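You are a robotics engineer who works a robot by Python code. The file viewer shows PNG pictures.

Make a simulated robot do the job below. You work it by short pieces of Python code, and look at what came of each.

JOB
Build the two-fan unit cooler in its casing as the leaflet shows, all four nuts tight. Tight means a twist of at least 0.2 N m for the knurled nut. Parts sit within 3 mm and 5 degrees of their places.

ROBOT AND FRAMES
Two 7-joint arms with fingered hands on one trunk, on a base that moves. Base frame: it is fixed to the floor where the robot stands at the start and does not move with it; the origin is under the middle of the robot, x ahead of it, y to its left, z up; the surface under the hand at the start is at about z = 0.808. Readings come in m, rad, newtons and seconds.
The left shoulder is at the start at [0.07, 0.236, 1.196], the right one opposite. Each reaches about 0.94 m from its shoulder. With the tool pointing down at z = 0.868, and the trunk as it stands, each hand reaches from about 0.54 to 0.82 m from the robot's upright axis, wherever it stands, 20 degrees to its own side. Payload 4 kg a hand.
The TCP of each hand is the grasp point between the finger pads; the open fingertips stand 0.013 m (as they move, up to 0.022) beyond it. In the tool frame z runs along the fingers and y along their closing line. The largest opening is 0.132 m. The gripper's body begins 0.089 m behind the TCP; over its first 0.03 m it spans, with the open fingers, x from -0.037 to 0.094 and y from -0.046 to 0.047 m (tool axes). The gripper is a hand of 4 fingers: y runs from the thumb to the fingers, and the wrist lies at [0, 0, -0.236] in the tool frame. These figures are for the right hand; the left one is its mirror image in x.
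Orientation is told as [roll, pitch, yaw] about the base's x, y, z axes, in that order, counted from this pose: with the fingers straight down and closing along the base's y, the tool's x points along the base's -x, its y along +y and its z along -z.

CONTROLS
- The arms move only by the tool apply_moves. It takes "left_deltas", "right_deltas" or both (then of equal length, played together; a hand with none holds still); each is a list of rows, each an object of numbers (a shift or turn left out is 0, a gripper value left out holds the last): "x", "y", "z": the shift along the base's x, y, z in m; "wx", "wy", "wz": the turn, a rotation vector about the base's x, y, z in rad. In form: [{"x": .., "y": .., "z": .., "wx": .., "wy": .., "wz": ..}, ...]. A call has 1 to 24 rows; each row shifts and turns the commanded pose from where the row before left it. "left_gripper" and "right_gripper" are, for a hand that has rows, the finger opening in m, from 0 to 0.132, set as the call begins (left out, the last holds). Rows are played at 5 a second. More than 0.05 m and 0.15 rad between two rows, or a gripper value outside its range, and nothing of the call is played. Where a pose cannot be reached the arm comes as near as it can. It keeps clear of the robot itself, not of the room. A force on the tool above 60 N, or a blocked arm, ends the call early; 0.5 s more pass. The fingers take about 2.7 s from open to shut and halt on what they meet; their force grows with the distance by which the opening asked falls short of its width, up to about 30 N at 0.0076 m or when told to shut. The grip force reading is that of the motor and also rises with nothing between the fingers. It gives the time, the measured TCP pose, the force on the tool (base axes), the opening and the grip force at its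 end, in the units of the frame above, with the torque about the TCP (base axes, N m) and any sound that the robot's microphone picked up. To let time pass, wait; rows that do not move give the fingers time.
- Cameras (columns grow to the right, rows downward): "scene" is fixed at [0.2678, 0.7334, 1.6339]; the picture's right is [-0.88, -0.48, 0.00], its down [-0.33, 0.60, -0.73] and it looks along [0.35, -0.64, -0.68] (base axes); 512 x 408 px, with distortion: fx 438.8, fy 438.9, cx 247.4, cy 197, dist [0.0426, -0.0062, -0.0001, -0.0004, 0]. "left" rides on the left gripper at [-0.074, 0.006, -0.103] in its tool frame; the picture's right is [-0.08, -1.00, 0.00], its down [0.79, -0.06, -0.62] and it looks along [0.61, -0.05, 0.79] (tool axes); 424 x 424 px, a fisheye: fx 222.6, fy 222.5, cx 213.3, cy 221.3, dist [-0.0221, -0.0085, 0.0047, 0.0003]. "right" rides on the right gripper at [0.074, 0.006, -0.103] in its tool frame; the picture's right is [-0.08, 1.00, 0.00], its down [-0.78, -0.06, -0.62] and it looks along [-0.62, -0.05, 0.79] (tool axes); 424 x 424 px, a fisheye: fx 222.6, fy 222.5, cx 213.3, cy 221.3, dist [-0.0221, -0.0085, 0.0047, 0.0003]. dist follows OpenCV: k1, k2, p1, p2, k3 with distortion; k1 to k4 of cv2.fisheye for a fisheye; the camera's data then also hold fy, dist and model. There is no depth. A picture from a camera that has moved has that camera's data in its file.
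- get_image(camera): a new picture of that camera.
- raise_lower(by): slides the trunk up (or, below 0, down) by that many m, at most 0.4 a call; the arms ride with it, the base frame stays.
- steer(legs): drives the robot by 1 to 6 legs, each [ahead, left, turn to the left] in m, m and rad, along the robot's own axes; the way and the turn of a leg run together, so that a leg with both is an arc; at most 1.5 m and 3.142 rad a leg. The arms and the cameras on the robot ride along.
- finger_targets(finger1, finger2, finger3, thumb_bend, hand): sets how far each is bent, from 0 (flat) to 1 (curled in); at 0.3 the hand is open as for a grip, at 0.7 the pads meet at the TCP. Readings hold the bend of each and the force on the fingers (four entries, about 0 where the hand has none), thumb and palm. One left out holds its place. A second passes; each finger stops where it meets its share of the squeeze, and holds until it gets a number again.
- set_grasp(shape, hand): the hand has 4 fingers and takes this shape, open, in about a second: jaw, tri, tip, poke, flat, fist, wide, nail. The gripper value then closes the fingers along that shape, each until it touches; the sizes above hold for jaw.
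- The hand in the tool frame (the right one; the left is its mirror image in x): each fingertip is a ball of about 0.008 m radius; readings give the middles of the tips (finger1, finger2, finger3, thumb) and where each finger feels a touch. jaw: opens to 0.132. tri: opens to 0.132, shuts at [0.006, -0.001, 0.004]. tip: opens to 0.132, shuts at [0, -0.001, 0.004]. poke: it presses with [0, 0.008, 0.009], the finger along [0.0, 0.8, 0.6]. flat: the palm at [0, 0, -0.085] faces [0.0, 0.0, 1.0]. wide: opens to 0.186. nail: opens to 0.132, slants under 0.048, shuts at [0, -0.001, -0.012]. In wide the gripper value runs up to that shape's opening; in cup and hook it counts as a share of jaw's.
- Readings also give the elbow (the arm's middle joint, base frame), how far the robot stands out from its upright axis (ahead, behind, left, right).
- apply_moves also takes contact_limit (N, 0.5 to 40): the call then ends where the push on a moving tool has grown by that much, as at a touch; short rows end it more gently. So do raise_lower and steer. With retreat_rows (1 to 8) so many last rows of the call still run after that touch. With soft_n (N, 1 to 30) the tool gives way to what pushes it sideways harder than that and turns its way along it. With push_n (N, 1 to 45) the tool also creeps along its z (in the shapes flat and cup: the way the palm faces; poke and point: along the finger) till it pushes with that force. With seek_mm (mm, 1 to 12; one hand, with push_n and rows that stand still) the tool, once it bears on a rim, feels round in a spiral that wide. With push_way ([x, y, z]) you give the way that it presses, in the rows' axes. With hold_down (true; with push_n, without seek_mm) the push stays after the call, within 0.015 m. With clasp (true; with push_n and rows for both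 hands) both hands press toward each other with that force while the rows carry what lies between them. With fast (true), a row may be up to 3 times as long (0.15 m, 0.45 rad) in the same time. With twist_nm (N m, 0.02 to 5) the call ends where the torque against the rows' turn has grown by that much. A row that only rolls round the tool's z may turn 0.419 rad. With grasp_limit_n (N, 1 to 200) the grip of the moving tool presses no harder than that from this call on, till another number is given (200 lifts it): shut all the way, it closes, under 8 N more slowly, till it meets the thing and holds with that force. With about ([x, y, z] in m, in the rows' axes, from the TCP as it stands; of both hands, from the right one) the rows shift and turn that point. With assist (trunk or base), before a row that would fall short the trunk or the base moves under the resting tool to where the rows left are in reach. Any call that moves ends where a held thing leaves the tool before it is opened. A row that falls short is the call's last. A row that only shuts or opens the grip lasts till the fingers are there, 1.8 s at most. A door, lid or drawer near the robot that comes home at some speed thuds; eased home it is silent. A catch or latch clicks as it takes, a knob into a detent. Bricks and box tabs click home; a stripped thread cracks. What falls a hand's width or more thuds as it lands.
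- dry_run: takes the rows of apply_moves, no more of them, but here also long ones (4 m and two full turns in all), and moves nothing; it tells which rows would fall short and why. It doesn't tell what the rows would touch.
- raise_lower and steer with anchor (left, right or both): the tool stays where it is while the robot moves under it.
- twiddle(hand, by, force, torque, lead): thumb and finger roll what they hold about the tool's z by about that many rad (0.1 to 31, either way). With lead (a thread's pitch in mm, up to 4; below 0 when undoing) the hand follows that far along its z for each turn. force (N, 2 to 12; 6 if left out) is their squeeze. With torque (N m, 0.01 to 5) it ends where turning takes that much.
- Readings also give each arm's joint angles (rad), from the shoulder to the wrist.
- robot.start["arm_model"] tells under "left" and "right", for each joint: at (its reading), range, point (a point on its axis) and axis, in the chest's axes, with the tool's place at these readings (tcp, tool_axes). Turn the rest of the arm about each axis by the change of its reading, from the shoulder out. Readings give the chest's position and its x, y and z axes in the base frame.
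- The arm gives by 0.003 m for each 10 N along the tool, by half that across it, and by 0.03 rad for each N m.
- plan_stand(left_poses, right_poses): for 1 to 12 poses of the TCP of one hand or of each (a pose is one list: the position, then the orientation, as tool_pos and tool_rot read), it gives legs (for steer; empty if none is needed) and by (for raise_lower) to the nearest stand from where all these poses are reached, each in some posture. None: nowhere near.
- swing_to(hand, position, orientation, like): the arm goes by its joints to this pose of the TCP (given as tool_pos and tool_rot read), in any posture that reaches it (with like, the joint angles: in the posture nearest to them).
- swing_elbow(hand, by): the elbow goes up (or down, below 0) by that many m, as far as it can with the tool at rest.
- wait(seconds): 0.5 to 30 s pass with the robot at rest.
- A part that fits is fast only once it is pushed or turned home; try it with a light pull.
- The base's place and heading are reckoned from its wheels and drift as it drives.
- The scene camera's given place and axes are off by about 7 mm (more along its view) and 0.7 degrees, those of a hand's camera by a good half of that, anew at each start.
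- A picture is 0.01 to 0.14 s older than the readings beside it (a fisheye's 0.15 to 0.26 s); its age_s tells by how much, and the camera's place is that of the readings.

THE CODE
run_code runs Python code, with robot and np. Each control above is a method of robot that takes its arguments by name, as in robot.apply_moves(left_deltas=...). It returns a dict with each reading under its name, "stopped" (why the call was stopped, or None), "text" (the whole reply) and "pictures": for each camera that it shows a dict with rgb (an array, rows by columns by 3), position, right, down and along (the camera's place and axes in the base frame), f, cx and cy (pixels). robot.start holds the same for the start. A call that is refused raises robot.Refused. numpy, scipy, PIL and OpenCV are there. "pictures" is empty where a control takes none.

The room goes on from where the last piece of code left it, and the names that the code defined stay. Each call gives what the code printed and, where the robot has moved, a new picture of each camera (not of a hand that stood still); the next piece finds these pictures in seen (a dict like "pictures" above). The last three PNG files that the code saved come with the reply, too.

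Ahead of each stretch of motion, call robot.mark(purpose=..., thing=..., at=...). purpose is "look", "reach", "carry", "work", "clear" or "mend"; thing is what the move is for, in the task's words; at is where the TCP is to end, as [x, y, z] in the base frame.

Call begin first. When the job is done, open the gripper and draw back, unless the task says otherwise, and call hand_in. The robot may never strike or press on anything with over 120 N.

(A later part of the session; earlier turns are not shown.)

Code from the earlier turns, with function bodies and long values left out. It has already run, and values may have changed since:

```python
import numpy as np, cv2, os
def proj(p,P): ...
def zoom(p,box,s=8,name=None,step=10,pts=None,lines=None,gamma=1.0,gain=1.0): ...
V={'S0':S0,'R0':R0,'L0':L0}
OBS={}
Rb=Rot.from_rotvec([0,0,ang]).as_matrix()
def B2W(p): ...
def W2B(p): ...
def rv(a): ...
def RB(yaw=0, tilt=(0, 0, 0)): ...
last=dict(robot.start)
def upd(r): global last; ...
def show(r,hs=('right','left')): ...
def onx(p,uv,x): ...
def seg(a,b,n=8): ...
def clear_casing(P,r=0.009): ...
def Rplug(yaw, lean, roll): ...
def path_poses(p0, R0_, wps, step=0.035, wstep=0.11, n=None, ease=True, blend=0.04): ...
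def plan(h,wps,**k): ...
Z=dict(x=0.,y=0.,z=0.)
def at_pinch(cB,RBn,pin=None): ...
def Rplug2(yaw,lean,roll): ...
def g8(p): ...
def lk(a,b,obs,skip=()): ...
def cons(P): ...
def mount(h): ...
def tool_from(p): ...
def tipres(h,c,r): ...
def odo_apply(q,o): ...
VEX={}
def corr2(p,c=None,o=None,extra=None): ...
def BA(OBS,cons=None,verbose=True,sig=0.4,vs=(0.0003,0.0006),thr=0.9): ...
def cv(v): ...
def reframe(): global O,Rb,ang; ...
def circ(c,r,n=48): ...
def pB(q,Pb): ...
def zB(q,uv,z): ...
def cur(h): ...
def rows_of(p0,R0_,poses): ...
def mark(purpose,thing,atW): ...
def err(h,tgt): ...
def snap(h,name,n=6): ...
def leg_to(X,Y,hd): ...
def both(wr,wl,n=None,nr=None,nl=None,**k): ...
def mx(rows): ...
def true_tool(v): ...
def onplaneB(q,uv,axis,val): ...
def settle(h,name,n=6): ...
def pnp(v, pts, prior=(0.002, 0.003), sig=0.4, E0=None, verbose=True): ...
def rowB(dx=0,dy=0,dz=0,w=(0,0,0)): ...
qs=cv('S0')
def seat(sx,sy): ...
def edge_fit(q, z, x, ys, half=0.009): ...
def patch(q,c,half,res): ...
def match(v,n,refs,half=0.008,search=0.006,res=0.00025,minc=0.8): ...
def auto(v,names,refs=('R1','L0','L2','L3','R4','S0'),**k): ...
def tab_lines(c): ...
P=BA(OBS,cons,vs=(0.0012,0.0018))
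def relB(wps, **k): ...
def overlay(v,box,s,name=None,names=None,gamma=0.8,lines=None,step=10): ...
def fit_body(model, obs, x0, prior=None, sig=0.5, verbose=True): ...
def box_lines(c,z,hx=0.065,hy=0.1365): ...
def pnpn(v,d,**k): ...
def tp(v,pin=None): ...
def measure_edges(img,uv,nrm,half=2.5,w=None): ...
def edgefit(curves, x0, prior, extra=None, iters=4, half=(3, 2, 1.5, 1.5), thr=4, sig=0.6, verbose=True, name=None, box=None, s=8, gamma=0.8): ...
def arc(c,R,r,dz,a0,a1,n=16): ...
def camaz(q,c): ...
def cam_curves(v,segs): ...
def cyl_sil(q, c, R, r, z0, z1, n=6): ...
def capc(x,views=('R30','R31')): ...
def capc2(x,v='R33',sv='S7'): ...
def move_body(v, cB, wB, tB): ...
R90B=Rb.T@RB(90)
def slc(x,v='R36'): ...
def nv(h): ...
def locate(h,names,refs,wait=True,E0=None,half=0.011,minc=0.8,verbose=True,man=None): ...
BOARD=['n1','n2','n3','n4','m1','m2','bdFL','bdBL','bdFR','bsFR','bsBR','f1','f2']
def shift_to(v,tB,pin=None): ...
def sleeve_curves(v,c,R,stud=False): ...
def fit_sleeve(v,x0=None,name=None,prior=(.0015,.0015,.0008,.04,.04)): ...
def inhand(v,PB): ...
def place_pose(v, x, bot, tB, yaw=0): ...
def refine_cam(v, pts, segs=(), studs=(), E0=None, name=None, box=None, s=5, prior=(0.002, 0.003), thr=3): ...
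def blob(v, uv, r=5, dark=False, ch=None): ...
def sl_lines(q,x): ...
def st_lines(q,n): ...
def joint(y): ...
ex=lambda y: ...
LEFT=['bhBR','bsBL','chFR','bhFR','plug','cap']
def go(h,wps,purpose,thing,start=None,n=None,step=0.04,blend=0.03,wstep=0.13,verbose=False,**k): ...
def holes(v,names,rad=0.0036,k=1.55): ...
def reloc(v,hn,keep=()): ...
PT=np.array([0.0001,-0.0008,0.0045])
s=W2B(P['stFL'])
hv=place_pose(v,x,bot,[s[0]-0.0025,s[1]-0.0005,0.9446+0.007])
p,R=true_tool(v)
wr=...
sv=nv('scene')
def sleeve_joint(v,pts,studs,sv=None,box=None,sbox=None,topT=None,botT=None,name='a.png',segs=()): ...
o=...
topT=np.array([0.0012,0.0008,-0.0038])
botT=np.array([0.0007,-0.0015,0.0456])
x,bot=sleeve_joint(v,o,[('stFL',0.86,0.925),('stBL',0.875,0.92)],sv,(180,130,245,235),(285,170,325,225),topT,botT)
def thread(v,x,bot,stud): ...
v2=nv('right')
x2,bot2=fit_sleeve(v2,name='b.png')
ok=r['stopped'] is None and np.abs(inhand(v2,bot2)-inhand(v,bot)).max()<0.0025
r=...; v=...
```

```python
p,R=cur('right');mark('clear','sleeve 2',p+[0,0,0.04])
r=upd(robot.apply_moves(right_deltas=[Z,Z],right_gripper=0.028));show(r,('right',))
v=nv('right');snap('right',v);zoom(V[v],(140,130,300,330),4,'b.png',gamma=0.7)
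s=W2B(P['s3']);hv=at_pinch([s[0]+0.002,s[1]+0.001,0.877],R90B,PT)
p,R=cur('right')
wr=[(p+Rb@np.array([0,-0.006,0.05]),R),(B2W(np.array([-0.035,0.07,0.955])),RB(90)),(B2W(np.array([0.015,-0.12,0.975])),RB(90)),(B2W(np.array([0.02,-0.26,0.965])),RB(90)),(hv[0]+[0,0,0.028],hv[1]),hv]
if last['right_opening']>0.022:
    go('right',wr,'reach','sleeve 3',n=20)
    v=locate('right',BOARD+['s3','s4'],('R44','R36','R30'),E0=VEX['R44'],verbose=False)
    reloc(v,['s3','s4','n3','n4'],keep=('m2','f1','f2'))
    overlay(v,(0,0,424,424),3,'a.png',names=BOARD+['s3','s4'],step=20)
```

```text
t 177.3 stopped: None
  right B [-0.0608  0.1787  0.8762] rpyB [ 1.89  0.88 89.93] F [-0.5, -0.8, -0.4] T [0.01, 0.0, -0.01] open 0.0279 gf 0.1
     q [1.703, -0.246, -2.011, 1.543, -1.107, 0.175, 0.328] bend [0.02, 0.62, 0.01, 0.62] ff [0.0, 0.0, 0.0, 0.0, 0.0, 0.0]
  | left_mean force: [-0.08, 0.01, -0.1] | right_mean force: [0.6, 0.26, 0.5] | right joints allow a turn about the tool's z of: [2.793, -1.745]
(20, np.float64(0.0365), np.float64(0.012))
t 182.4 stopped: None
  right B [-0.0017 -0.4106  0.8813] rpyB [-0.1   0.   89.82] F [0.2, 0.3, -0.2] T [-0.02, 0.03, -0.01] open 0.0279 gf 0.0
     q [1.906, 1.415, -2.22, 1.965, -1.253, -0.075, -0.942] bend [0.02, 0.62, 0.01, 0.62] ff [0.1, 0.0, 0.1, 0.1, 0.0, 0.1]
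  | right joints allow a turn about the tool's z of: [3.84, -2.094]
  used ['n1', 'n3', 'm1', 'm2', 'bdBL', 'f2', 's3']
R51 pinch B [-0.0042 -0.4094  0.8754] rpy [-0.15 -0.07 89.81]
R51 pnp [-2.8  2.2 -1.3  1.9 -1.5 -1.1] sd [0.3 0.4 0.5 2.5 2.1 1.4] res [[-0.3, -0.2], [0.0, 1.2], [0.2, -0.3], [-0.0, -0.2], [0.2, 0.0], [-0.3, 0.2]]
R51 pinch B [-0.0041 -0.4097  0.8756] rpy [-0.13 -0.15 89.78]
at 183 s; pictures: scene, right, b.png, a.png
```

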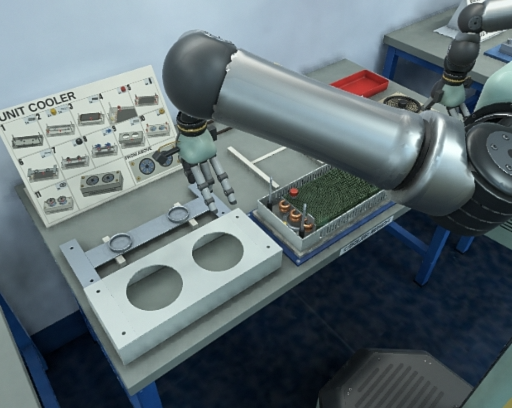

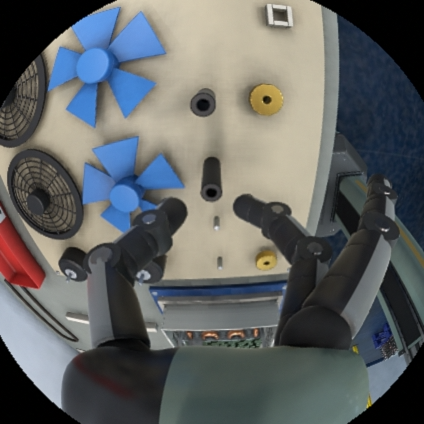

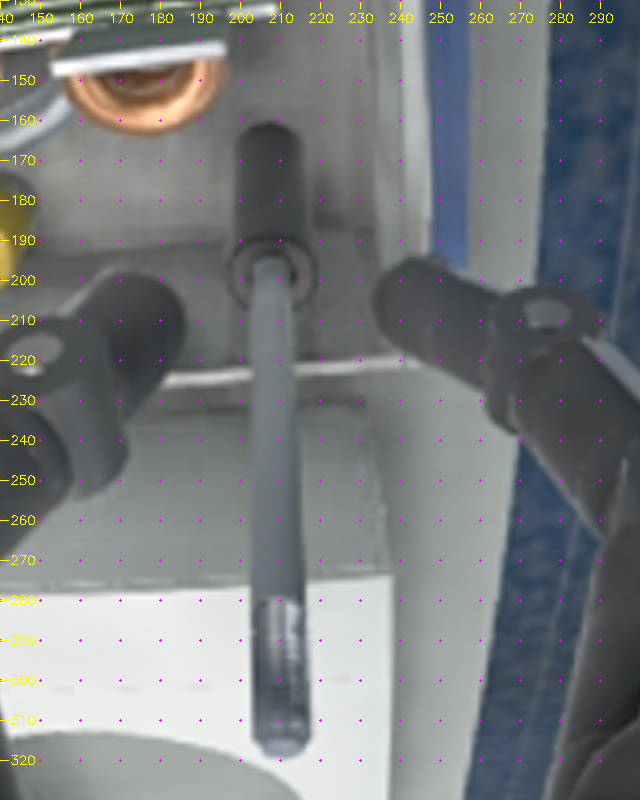

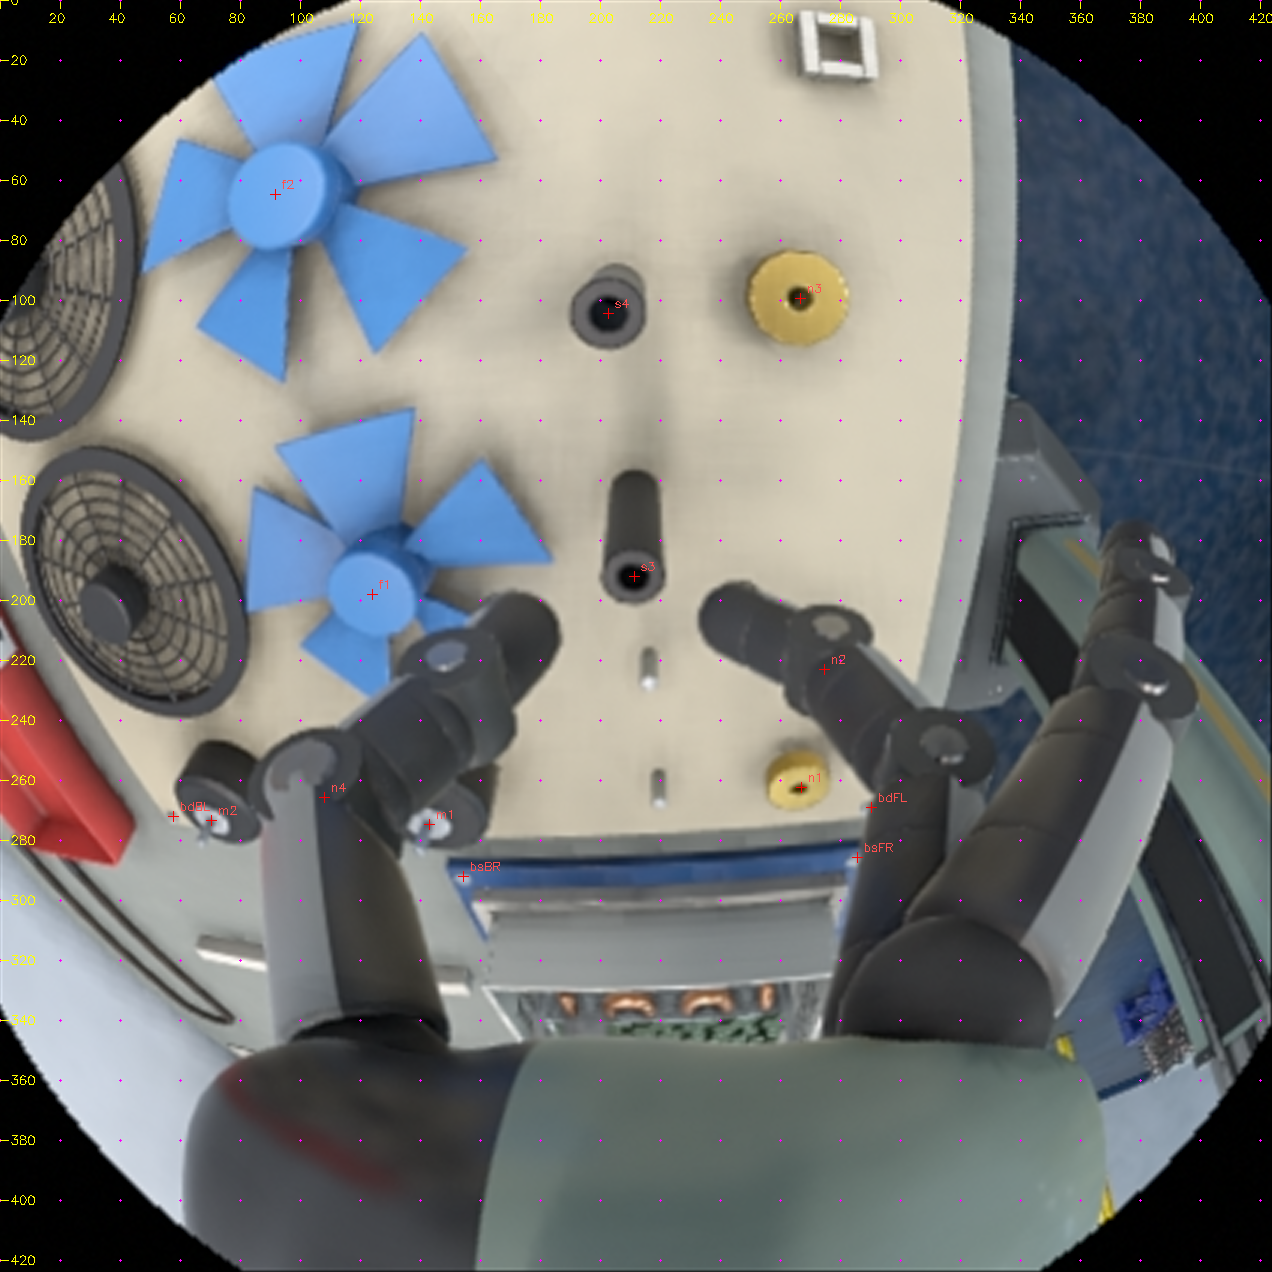

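```python
reloc(v,['s3','s4','n3','n1'],keep=('m2','f2'))
sB=np.array([-0.0051,-0.4103,0.8490])
g=at_pinch(sB,R90B,PT)
go('right',[g],'reach','sleeve 3',start=true_tool(v),n=3)
v=locate('right',BOARD+['s3','s4'],(v,'R44'),E0=VEX[v],verbose=False,wait=False)
reloc(v,['s3','s4','n3','n1'],keep=('m2','f2'))
d=shift_to(v,sB);print(d)
if np.abs(d).max()<0.003:
    r=upd(robot.apply_moves(right_deltas=[rowB(*d),Z,Z,Z,Z,Z],right_gripper=0.0,grasp_limit_n=10));show(r,('right',))
    v=locate('right',BOARD+['s4'],(v,'R44'),E0=VEX[v],wait=False,verbose=False)
    reloc(v,['s4','n3','n1'],keep=('m2','f2'));print(last['right_fingertips'])
    x,bot=fit_sleeve(v,name='b.png')
    if last['right_finger forces'][1]>2 and np.abs(x[3:]).max()<0.09:
        s=W2B(P['stBR']);hv=place_pose(v,x,bot,[s[0]-0.001,s[1]-0.0005,0.9446+0.007])
        p,R=true_tool(v);topT=inhand(v,x[:3]);botT=inhand(v,bot);dz=-0.0038-topT[2];topT+=dz*np.array([-0.68,0,1]);botT+=dz*np.array([-0.68,0,1])
        wr=[(p+[0,0,0.055],R),(B2W(np.array([0.025,-0.31,0.965])),R),(hv[0]+Rb@np.array([-0.008,-0.04,0.008]),hv[1]),hv]
        mark('carry','sleeve 3',hv[0]-[0,0,0.12])
        go('right',wr,None,None,start=(p,R),n=12,blend=0.025,verbose=True)
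        v=locate('right',BOARD+['stopB','stopF'],('R36','R37','R44','R26'),E0=VEX['R40'])
        overlay(v,(0,0,424,424),3.5,'a.png',step=20,names=[n for n in P if n[:2] in('bs','st','wB','wF','bd','pl','ca','n1','n2','n3','n4','m1','m2')])
```

```text
R51 pnp [-2.6  2.3 -1.4  1.2 -0.3  0.9] sd [0.4 0.4 0.4 2.1 2.1 1.7] res [[-0.8, -0.1], [0.0, 1.0], [0.0, -0.1], [-0.0, -0.2], [0.2, 0.2], [0.4, -0.2]]
R51 pinch B [-0.0042 -0.4097  0.8755] rpy [-0.08 -0.09 89.89]
(3, np.float64(0.0129), np.float64(0.001))
t 184.0 stopped: None
  right B [-0.0043 -0.4083  0.8539] rpyB [ 0.13  0.02 89.87] F [-0.1, 0.2, 0.2] T [-0.02, 0.0, 0.02] open 0.0279 gf 0.1
     q [1.751, 1.4, -2.149, 1.934, -1.182, -0.112, -0.962] bend [0.02, 0.62, 0.01, 0.62] ff [0.0, 0.1, 0.0, 0.1, 0.0, 0.0]
  | right joints allow a turn about the tool's z of: [3.84, -2.094]
  used ['n1', 'n3', 'm2', 'f1', 'f2', 's3', 's4']
R52 pinch B [-0.0055 -0.4086  0.8486] rpy [ 0.06 -0.02 89.91]
R52 pnp [-2.1  0.7 -0.9  0.4 -1.9  1.7] sd [0.3 0.3 0.3 1.9 2.1 1.6] res [[-0.9, 0.0], [-0.0, 0.9], [0.0, -0.2], [-0.0, -0.2], [0.2, 0.2], [0.4, -0.2]]
R52 pinch B [-0.0056 -0.4085  0.8486] rpy [ 0.04 -0.04 89.97]
[ 0.0005 -0.0018  0.0004]
t 185.7 stopped: None
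  right B [-0.0034 -0.4117  0.8545] rpyB [ 0.03  0.05 89.89] F [-0.2, 0.4, 0.5] T [0.06, 0.0, 0.01] open 0.0111 gf 4.4
     q [1.752, 1.403, -2.147, 1.927, -1.182, -0.108, -0.97] bend [0.11, 0.67, 0.12, 0.67] ff [0.0, 5.3, 0.0, 0.0, 5.0, 0.0]
  | left_mean force: [0.35, 0.19, -0.02] | right_mean force: [0.04, 0.07, -0.07] | right_touch: [-, [-0.0019, 0.0084, 0.0041], -, [-0.0035, -0.0069, 0.0037]] | right joints allow a turn about the tool's z of: [3.84, -1.92]
  used ['n3', 'm2', 'f2', 's4']
R53 pinch B [-0.005  -0.411   0.8487] rpy [-0.05 -0.1  89.87]
R53 pnp [-2.2  1.6 -1.4  0.6 -1.5  0.4] sd [0.3 0.3 0.4 2.  2.1 1.6] res [[-0.9, -0.1], [0.0, 1.0], [0.0, -0.3], [0.1, 0.2], [0.3, -0.3]]
R53 pinch B [-0.0052 -0.4111  0.8487] rpy [-0.03 -0.02 89.91]
[[0.023, 0.093, -0.0053], [0.0, 0.0127, 0.0052], [-0.0232, 0.0928, -0.0038], [-0.0002, -0.0139, 0.0029]]
x [  -5.1 -409.8  856.3   23.9  -12.7] sd [0.2 0.6 0.8 7.1 5.2]
 per curve (n,mean,rms) [(7, -0.4, 0.85), (12, -0.02, 0.45), (16, -0.03, 0.17), (8, -0.35, 0.59), (8, -0.14, 0.23)]
top [-0.0051 -0.4098  0.8563] bottom [-0.0045 -0.4087  0.8069] tilt deg [ 1.37 -0.73] in tool: top [-0.0012 -0.0009 -0.0031] bot [-0.0023 -0.0015  0.0463]
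(12, np.float64(0.0293), np.float64(0.008))
[[-0.006 -0.411  0.871]
 [-0.005 -0.408  0.898]
 [-0.    -0.393  0.918]
 [ 0.007 -0.368  0.932]
 [ 0.015 -0.344  0.946]
 [ 0.022 -0.319  0.96 ]
 [ 0.03  -0.294  0.972]
 [ 0.037 -0.268  0.984]
 [ 0.044 -0.242  0.996]
 [ 0.051 -0.216  1.002]
 [ 0.056 -0.193  1.   ]
 [ 0.058 -0.181  0.998]]
t 189.2 stopped: None
  right B [ 0.0605 -0.1823  1.0016] rpyB [ 0.69  1.12 90.13] F [-0.3, 0.0, 0.2] T [0.01, 0.0, 0.0] open 0.0115 gf 4.4
     q [2.07, 0.752, -2.129, 2.005, -1.262, 0.243, -0.283] bend [0.2, 0.67, 0.21, 0.67] ff [0.0, 3.1, 0.0, 0.0, 3.1, 0.0]
  | right_touch: [-, [-0.0015, 0.0078, 0.0037], -, [-0.0032, -0.0067, 0.0033]] | right joints allow a turn about the tool's z of: [3.316, -2.793]
R54 pnp [-2.   0.   1.4  0.   1.7 -0.3] sd [0.8 0.9 1.3 2.8 2.7 2.5] res [[0.0, -0.0], [0.1, -0.0], [-0.1, -0.1], [-0.1, 0.1]]
  used ['n4', 'm1', 'm2', 'bdBL']
R54 pinch B [ 0.0593 -0.1833  0.9984] rpy [ 0.78  1.18 90.11]
at 190 s; pictures: scene, right, b.png, a.png
```

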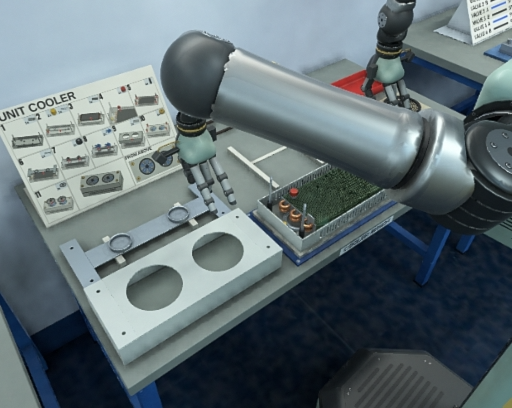

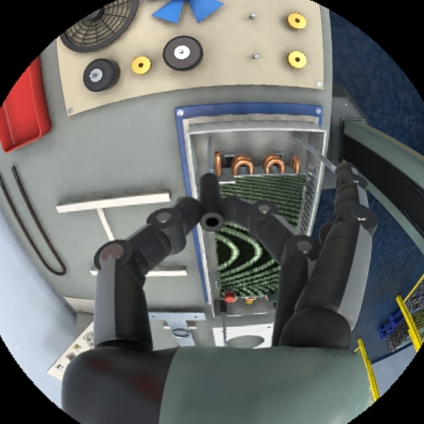

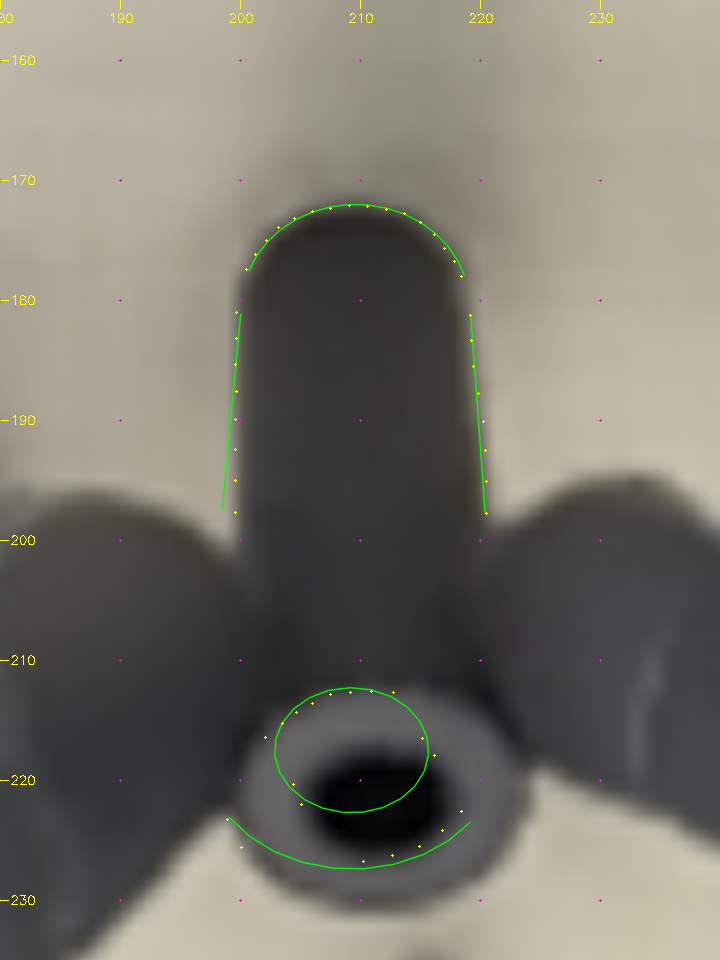

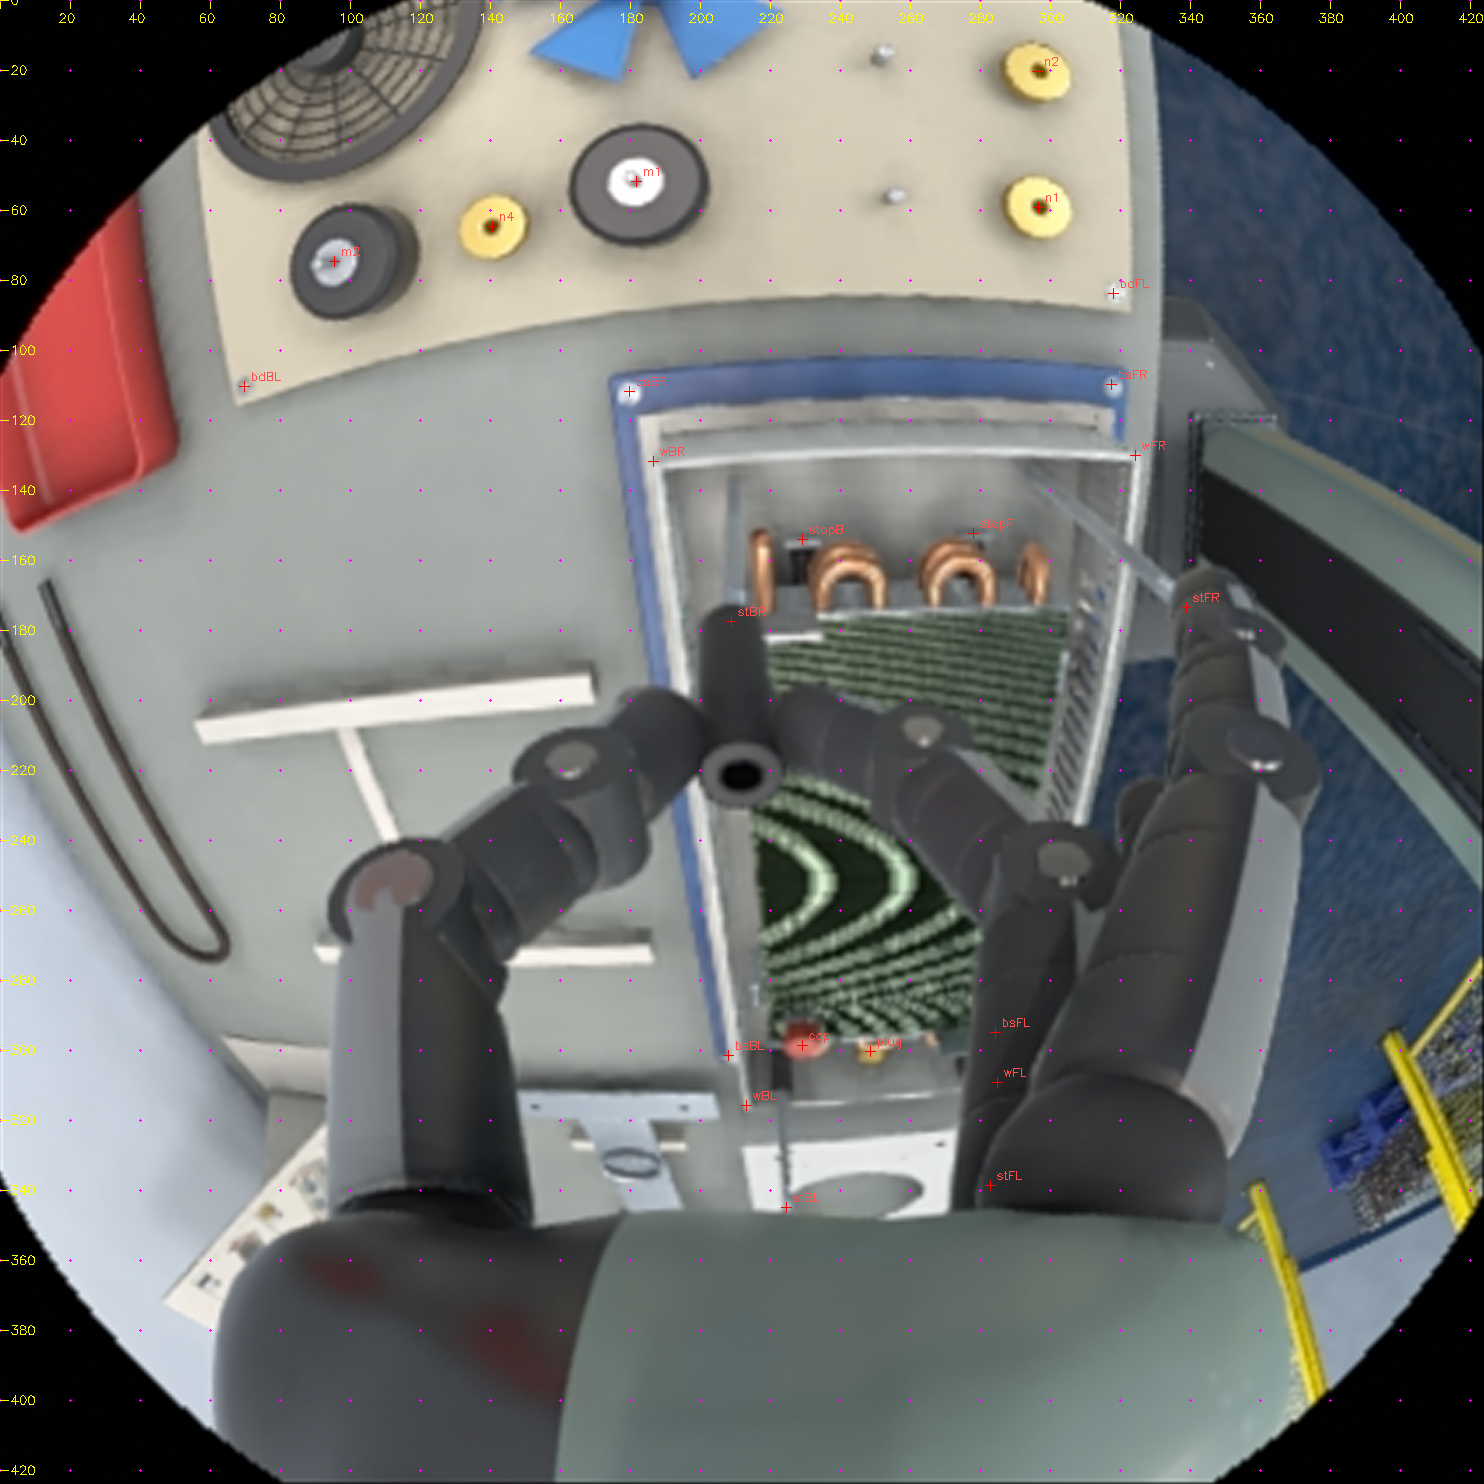

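```python
def sleeve_init(v,ztop=-0.0038):
    q=cv(v);p,R=true_tool(v);u=blob(v,blob(v,(210,218),10,True),9.5,True)
    top=np.ravel(zB(q,u,W2B(p+R@[0,0,ztop])[2]));ax=-(Rb.T@R)[:,2]
    return np.r_[top,-ax[1],ax[0]]
v='R54'
o=holes(v,['n1','n2','n4']);o.update({n:OBS[v][n] for n in('m1','m2','bdBL')})
o.update(dict(bsBR=blob(v,(179.5,112),5),bsFR=blob(v,(317.8,110),4),bdFL=blob(v,(318.3,83.7),4),bhBR=blob(v,(153.2,316.2),3,True),bhFR=blob(v,(195.3,316.5),3,True),chFR=blob(v,(268.7,326.8),3,True)))
pnpn(v,o);tp(v)
x0=sleeve_init('R53');x,bot=fit_sleeve('R53',x0,prior=(.001,.001,.0005,.05,.05))
x0=sleeve_init(v);x,bot=fit_sleeve(v,x0,prior=(.001,.001,.0005,.05,.05))
topT=inhand(v,x[:3]);botT=inhand(v,bot)
x,bot=sleeve_joint(v,o,[('stBR',0.85,0.92),('stFR',0.84,0.92)],None,(180,130,245,235),None,topT,botT)
print('offset',(W2B(P['stBR'])-bot).round(4))
```

```text
R54 pnp [-2.5  0.6 -0.  -2.9 -0.2  0.7] sd [0.7 0.6 0.5 1.7 2.  0.9] res [[0.2, 0.2], [0.0, 0.2], [0.1, -0.1], [0.2, -0.0], [-0.3, -0.1], [-0.3, 0.2], [-0.1, -0.3], [-0.2, -0.2], [-0.2, 0.4], [-0.1, -0.3], [0.4, 0.1], [0.2, -0.1]]
R54 pinch B [ 0.0589 -0.1832  0.9969] rpy [ 0.61  1.29 90.17]
x [  -6.2 -406.9  856.9  -46.5  -38.6] sd [0.1 0.4 0.4 5.6 3.8]
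 per curve (n,mean,rms) [(10, 0.16, 0.21), (24, -0.21, 0.3), (16, 0.01, 0.12), (8, -0.08, 0.15), (8, 0.14, 0.31)]
top [-0.0062 -0.4069  0.8569] bottom [-0.0043 -0.4092  0.8076] tilt deg [-2.67 -2.21] in tool: top [-0.0041  0.0002 -0.0037] bot [-0.0018 -0.0017  0.0456]
x [  57.9 -179.1 1005.1  -53.5  -36.6] sd [0.1 0.4 0.4 5.5 4.1]
 per curve (n,mean,rms) [(10, 0.32, 0.59), (24, -0.16, 0.26), (15, -0.01, 0.23), (7, -0.38, 0.39), (7, 0.32, 0.47)]
top [ 0.0579 -0.1791  1.0051] bottom [ 0.0597 -0.1817  0.9558] tilt deg [-3.07 -2.1 ] in tool: top [-0.0038  0.0003 -0.0038] bot [-0.0023 -0.0021  0.0455]
x [  58.8 -179.1 1004.9  -54.6  -33.6   -1.5   -0.1   -0.1   -1.3    2.3    0.5] sd [0.4 0.5 0.7 5.9 4.5 0.5 0.5 0.5 1.7 1.8 1. ]
 per curve (n,mean,rms) [(10, 0.31, 0.58), (24, -0.16, 0.25), (15, -0.01, 0.21), (7, -0.37, 0.39), (7, 0.3, 0.46), (8, -0.46, 0.55), (6, 0.19, 0.88), (8, 0.03, 0.43), (7, -0.05, 0.25)]
R54 pinch B [ 0.0598 -0.1833  0.9968] rpy [ 0.77  1.26 90.16]
 pts {'n1': [0.4, 0.2], 'n2': [0.2, 0.3], 'n4': [0.3, -0.1], 'm1': [0.5, -0.0], 'm2': [-0.2, -0.1], 'bdBL': [-0.3, 0.3], 'bsBR': [0.1, -0.3], 'bsFR': [-0.2, -0.2], 'bdFL': [-0.1, 0.4], 'bhBR': [0.0, -0.1], 'bhFR': [0.5, 0.1], 'chFR': [0.4, -0.3]}
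bottom [ 0.0605 -0.1818  0.9556] tilt [-3.13 -1.93] in tool [-0.004   0.0003 -0.0037] [-0.0024 -0.002   0.0457]
offset [-0.0001  0.0029 -0.0109]
at 190 s; pictures: a.png
```

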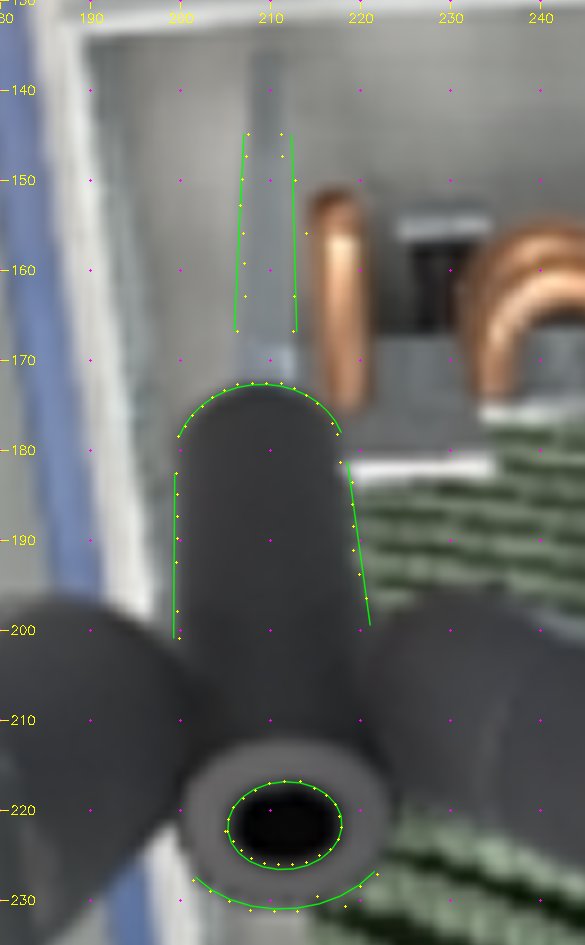

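```python
r=thread(v,x,bot,'stBR')
v2=nv('right');snap('right',v2);VEX[v2]=VEX[v].copy()
x2,bot2=fit_sleeve(v2,sleeve_init(v2),name='b.png',prior=(.001,.001,.0005,.05,.05))
ok=r['stopped'] is None and np.abs(inhand(v2,bot2)-inhand(v,bot)).max()<0.0025
print(ok)
if ok:
    rows=[rowB(0,0,-0.008)]+[rowB(0,0,-0.013)]*6+[rowB(0,0,-0.008),rowB(0,0,-0.003)]
    r=upd(robot.apply_moves(right_deltas=rows));show(r,('right',))
    v=nv('right');snap('right',v);VEX[v]=VEX[v2].copy()
    zoom(V[v],(140,130,300,330),6,'a.png',gamma=0.7)
```

```text
t 191.9 stopped: None
  right B [ 0.0618 -0.1814  0.9727] rpyB [ 2.91 -1.98 90.15] F [0.6, 0.0, 0.8] T [0.0, -0.04, -0.01] open 0.0115 gf 4.0
     q [1.998, 0.777, -2.138, 1.96, -1.203, 0.237, -0.337] bend [0.2, 0.67, 0.21, 0.67] ff [0.0, 3.3, 0.0, 0.0, 3.3, 0.0]
  | right_touch: [-, [-0.0025, 0.0082, 0.0041], -, [-0.0034, -0.0065, 0.0043]] | right joints allow a turn about the tool's z of: [3.316, -2.793]
x [  60.1 -177.8  976.1  -19.8   -5.3] sd [0.1 0.4 0.5 6.  4.3]
 per curve (n,mean,rms) [(9, 0.23, 0.35), (24, -0.21, 0.31), (16, -0.03, 0.32), (8, -0.4, 0.42), (7, 0.24, 0.4)]
top [ 0.0601 -0.1778  0.9761] bottom [ 0.0603 -0.1788  0.9267] tilt deg [-1.13 -0.31] in tool: top [-0.0046  0.0004 -0.0035] bot [-0.002  -0.0024  0.0458]
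True
t 194.0 stopped: None
  right B [ 0.0622 -0.1808  0.877 ] rpyB [ 2.84 -1.94 90.2 ] F [0.6, -1.0, 0.5] T [0.01, 0.0, -0.01] open 0.0114 gf 5.4
     q [1.799, 0.735, -2.203, 1.871, -1.052, 0.082, -0.38] bend [0.2, 0.67, 0.21, 0.67] ff [0.1, 3.0, 0.0, 0.0, 3.3, 0.0]
  | right_touch: [-, [-0.0017, 0.0082, 0.0046], -, [-0.003, -0.0069, 0.0041]] | right joints allow a turn about the tool's z of: [3.491, -2.618]
at 194 s; pictures: scene, right, b.png, a.png
```

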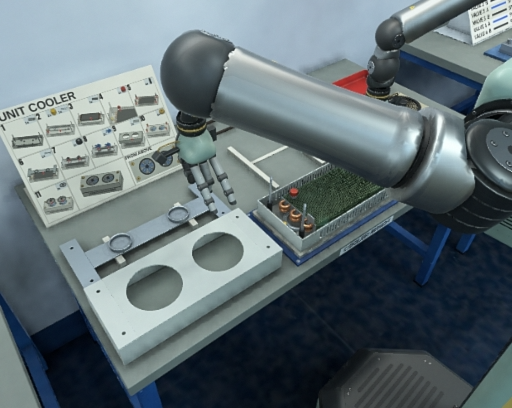

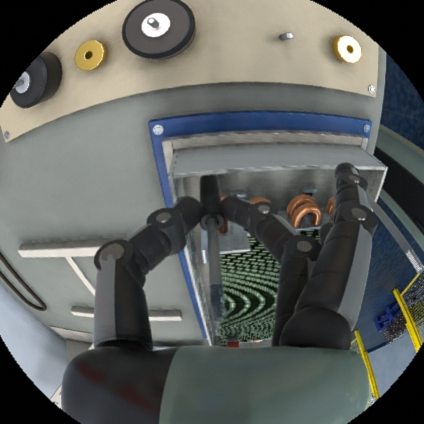

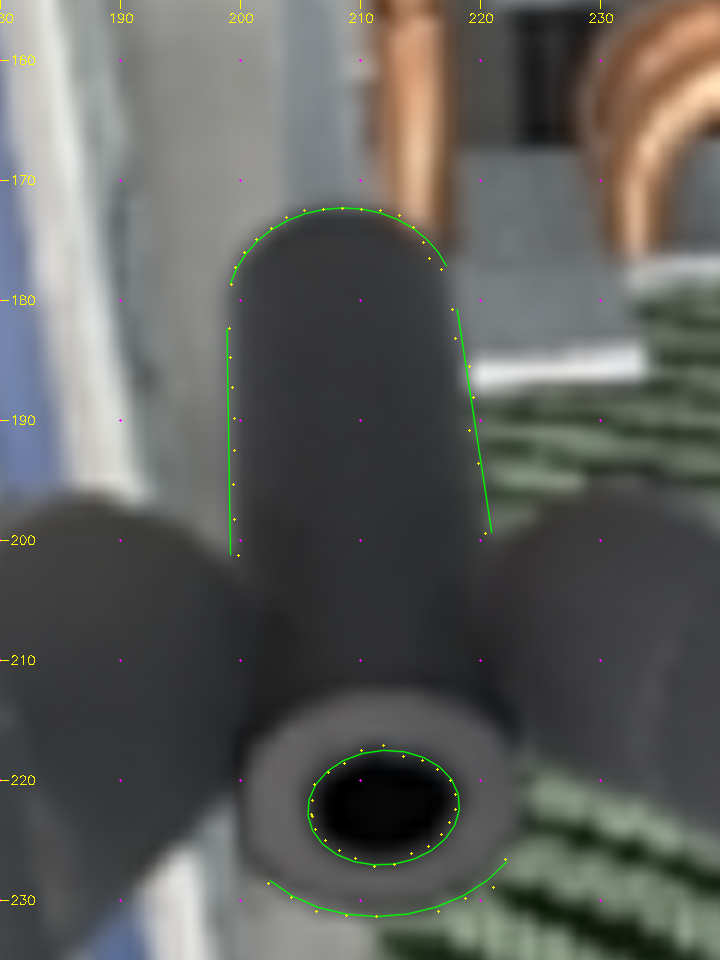

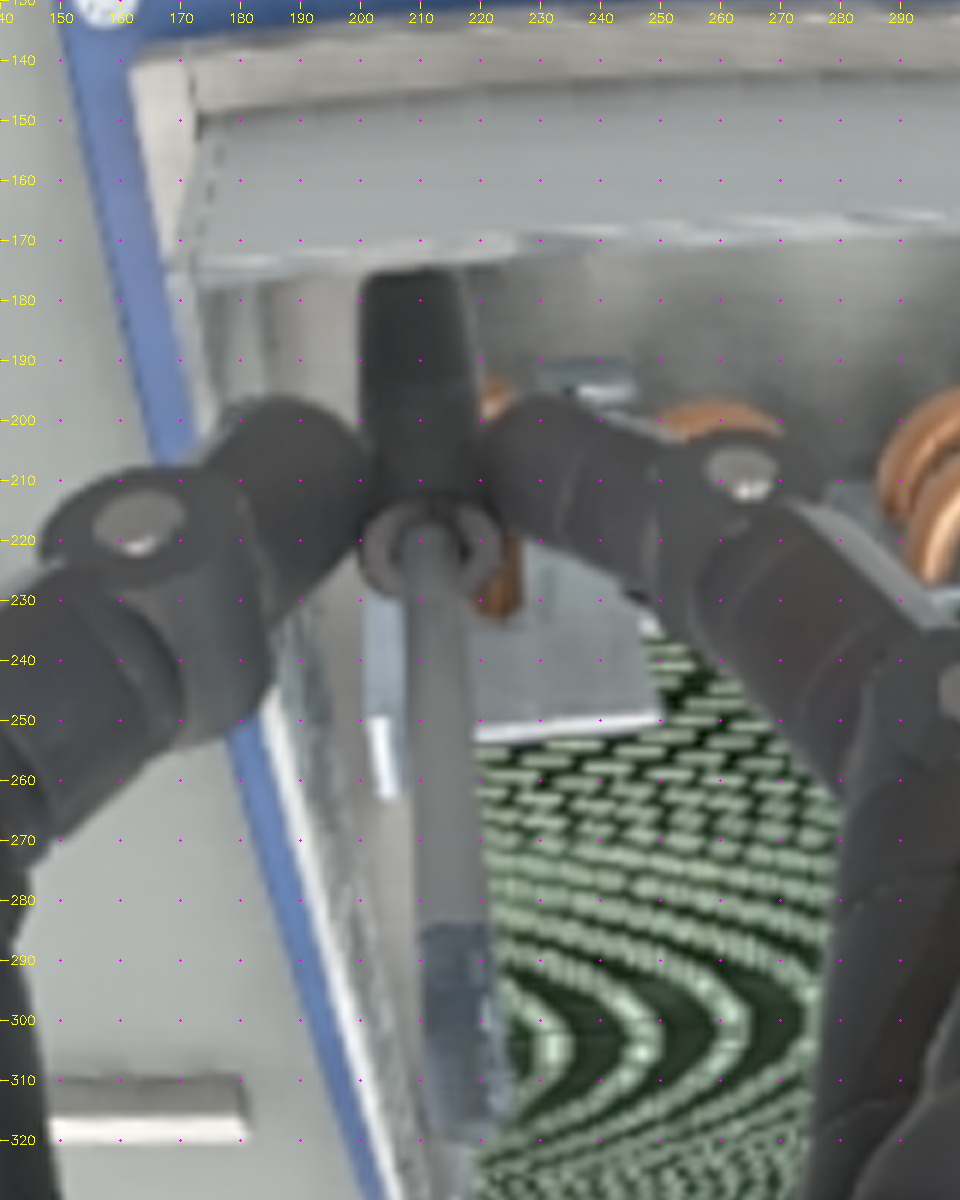

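```python
p,R=cur('right');mark('clear','sleeve 3',p+[0,0,0.02])
r=upd(robot.apply_moves(right_deltas=[Z,Z],right_gripper=0.028));show(r,('right',))
v=nv('right');snap('right',v);zoom(V[v],(140,130,300,330),4,'b.png',gamma=0.7)
s=W2B(P['s4']);hv=at_pinch([s[0]+0.002,s[1]+0.0005,0.877],R90B,PT)
p,R=cur('right')
wr=[(p+Rb@np.array([0.001,-0.012,0.02]),R),(p+Rb@np.array([0.002,-0.07,0.03]),R),(hv[0]+Rb@np.array([0.006,0.025,0.02]),hv[1]),hv]
if last['right_opening']>0.022:
    go('right',wr,'reach','sleeve 4',n=12,blend=0.015,verbose=True)
    v=locate('right',BOARD+['s4'],('R51','R44','R36','R30'),E0=VEX['R51'],verbose=False)
    reloc(v,['s4','n3','n2'],keep=('m2','f1','f2','bdFR'))
    overlay(v,(0,0,424,424),3,'a.png',names=BOARD+['s4'],step=20)
```

```text
t 195.7 stopped: None
  right B [ 0.062  -0.1807  0.8771] rpyB [ 2.84 -1.94 90.19] F [0.4, 0.4, 1.4] T [-0.03, 0.04, -0.02] open 0.0278 gf 0.1
     q [1.799, 0.735, -2.203, 1.871, -1.052, 0.082, -0.38] bend [0.0, 0.62, 0.01, 0.62] ff [0.0, 0.1, 0.1, 0.0, 0.0, 0.1]
  | left_mean force: [0.22, -0.01, -0.12] | right_mean force: [0.06, -0.21, -0.21] | right joints allow a turn about the tool's z of: [3.491, -2.618]
(12, np.float64(0.0293), np.float64(0.009))
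[[ 0.063 -0.191  0.891]
 [ 0.063 -0.216  0.901]
 [ 0.063 -0.245  0.906]
 [ 0.057 -0.273  0.906]
 [ 0.048 -0.301  0.906]
 [ 0.039 -0.329  0.905]
 [ 0.03  -0.357  0.904]
 [ 0.021 -0.385  0.903]
 [ 0.012 -0.413  0.902]
 [ 0.004 -0.44   0.9  ]
 [-0.002 -0.459  0.89 ]
 [-0.004 -0.47   0.881]]
t 199.1 stopped: None
  right B [-0.0022 -0.47    0.8812] rpyB [-0.18 -0.15 90.11] F [0.3, 0.2, 0.1] T [-0.01, 0.05, -0.01] open 0.0278 gf 0.1
     q [1.962, 1.506, -2.253, 1.838, -1.276, -0.052, -1.152] bend [0.0, 0.62, 0.01, 0.62] ff [0.0, 0.1, 0.1, 0.1, 0.0, 0.1]
  | right joints allow a turn about the tool's z of: [4.014, -1.745]
  used ['n1', 'n2', 'n3', 'm1', 'bdFR', 'f2', 's4']
R58 pinch B [-0.0049 -0.4695  0.8757] rpy [-0.15 -0.15 90.23]
R58 pnp [-2.6  2.1 -1.1 -0.6  1.8  2.8] sd [0.5 0.5 0.4 2.3 2.6 1.7] res [[0.3, 0.6], [0.1, -0.6], [0.0, -0.3], [-0.1, 0.2], [-0.2, -0.1]]
R58 pinch B [-0.0049 -0.4693  0.8755] rpy [-0.1  -0.08 90.27]
at 200 s; pictures: scene, right, b.png, a.png
```

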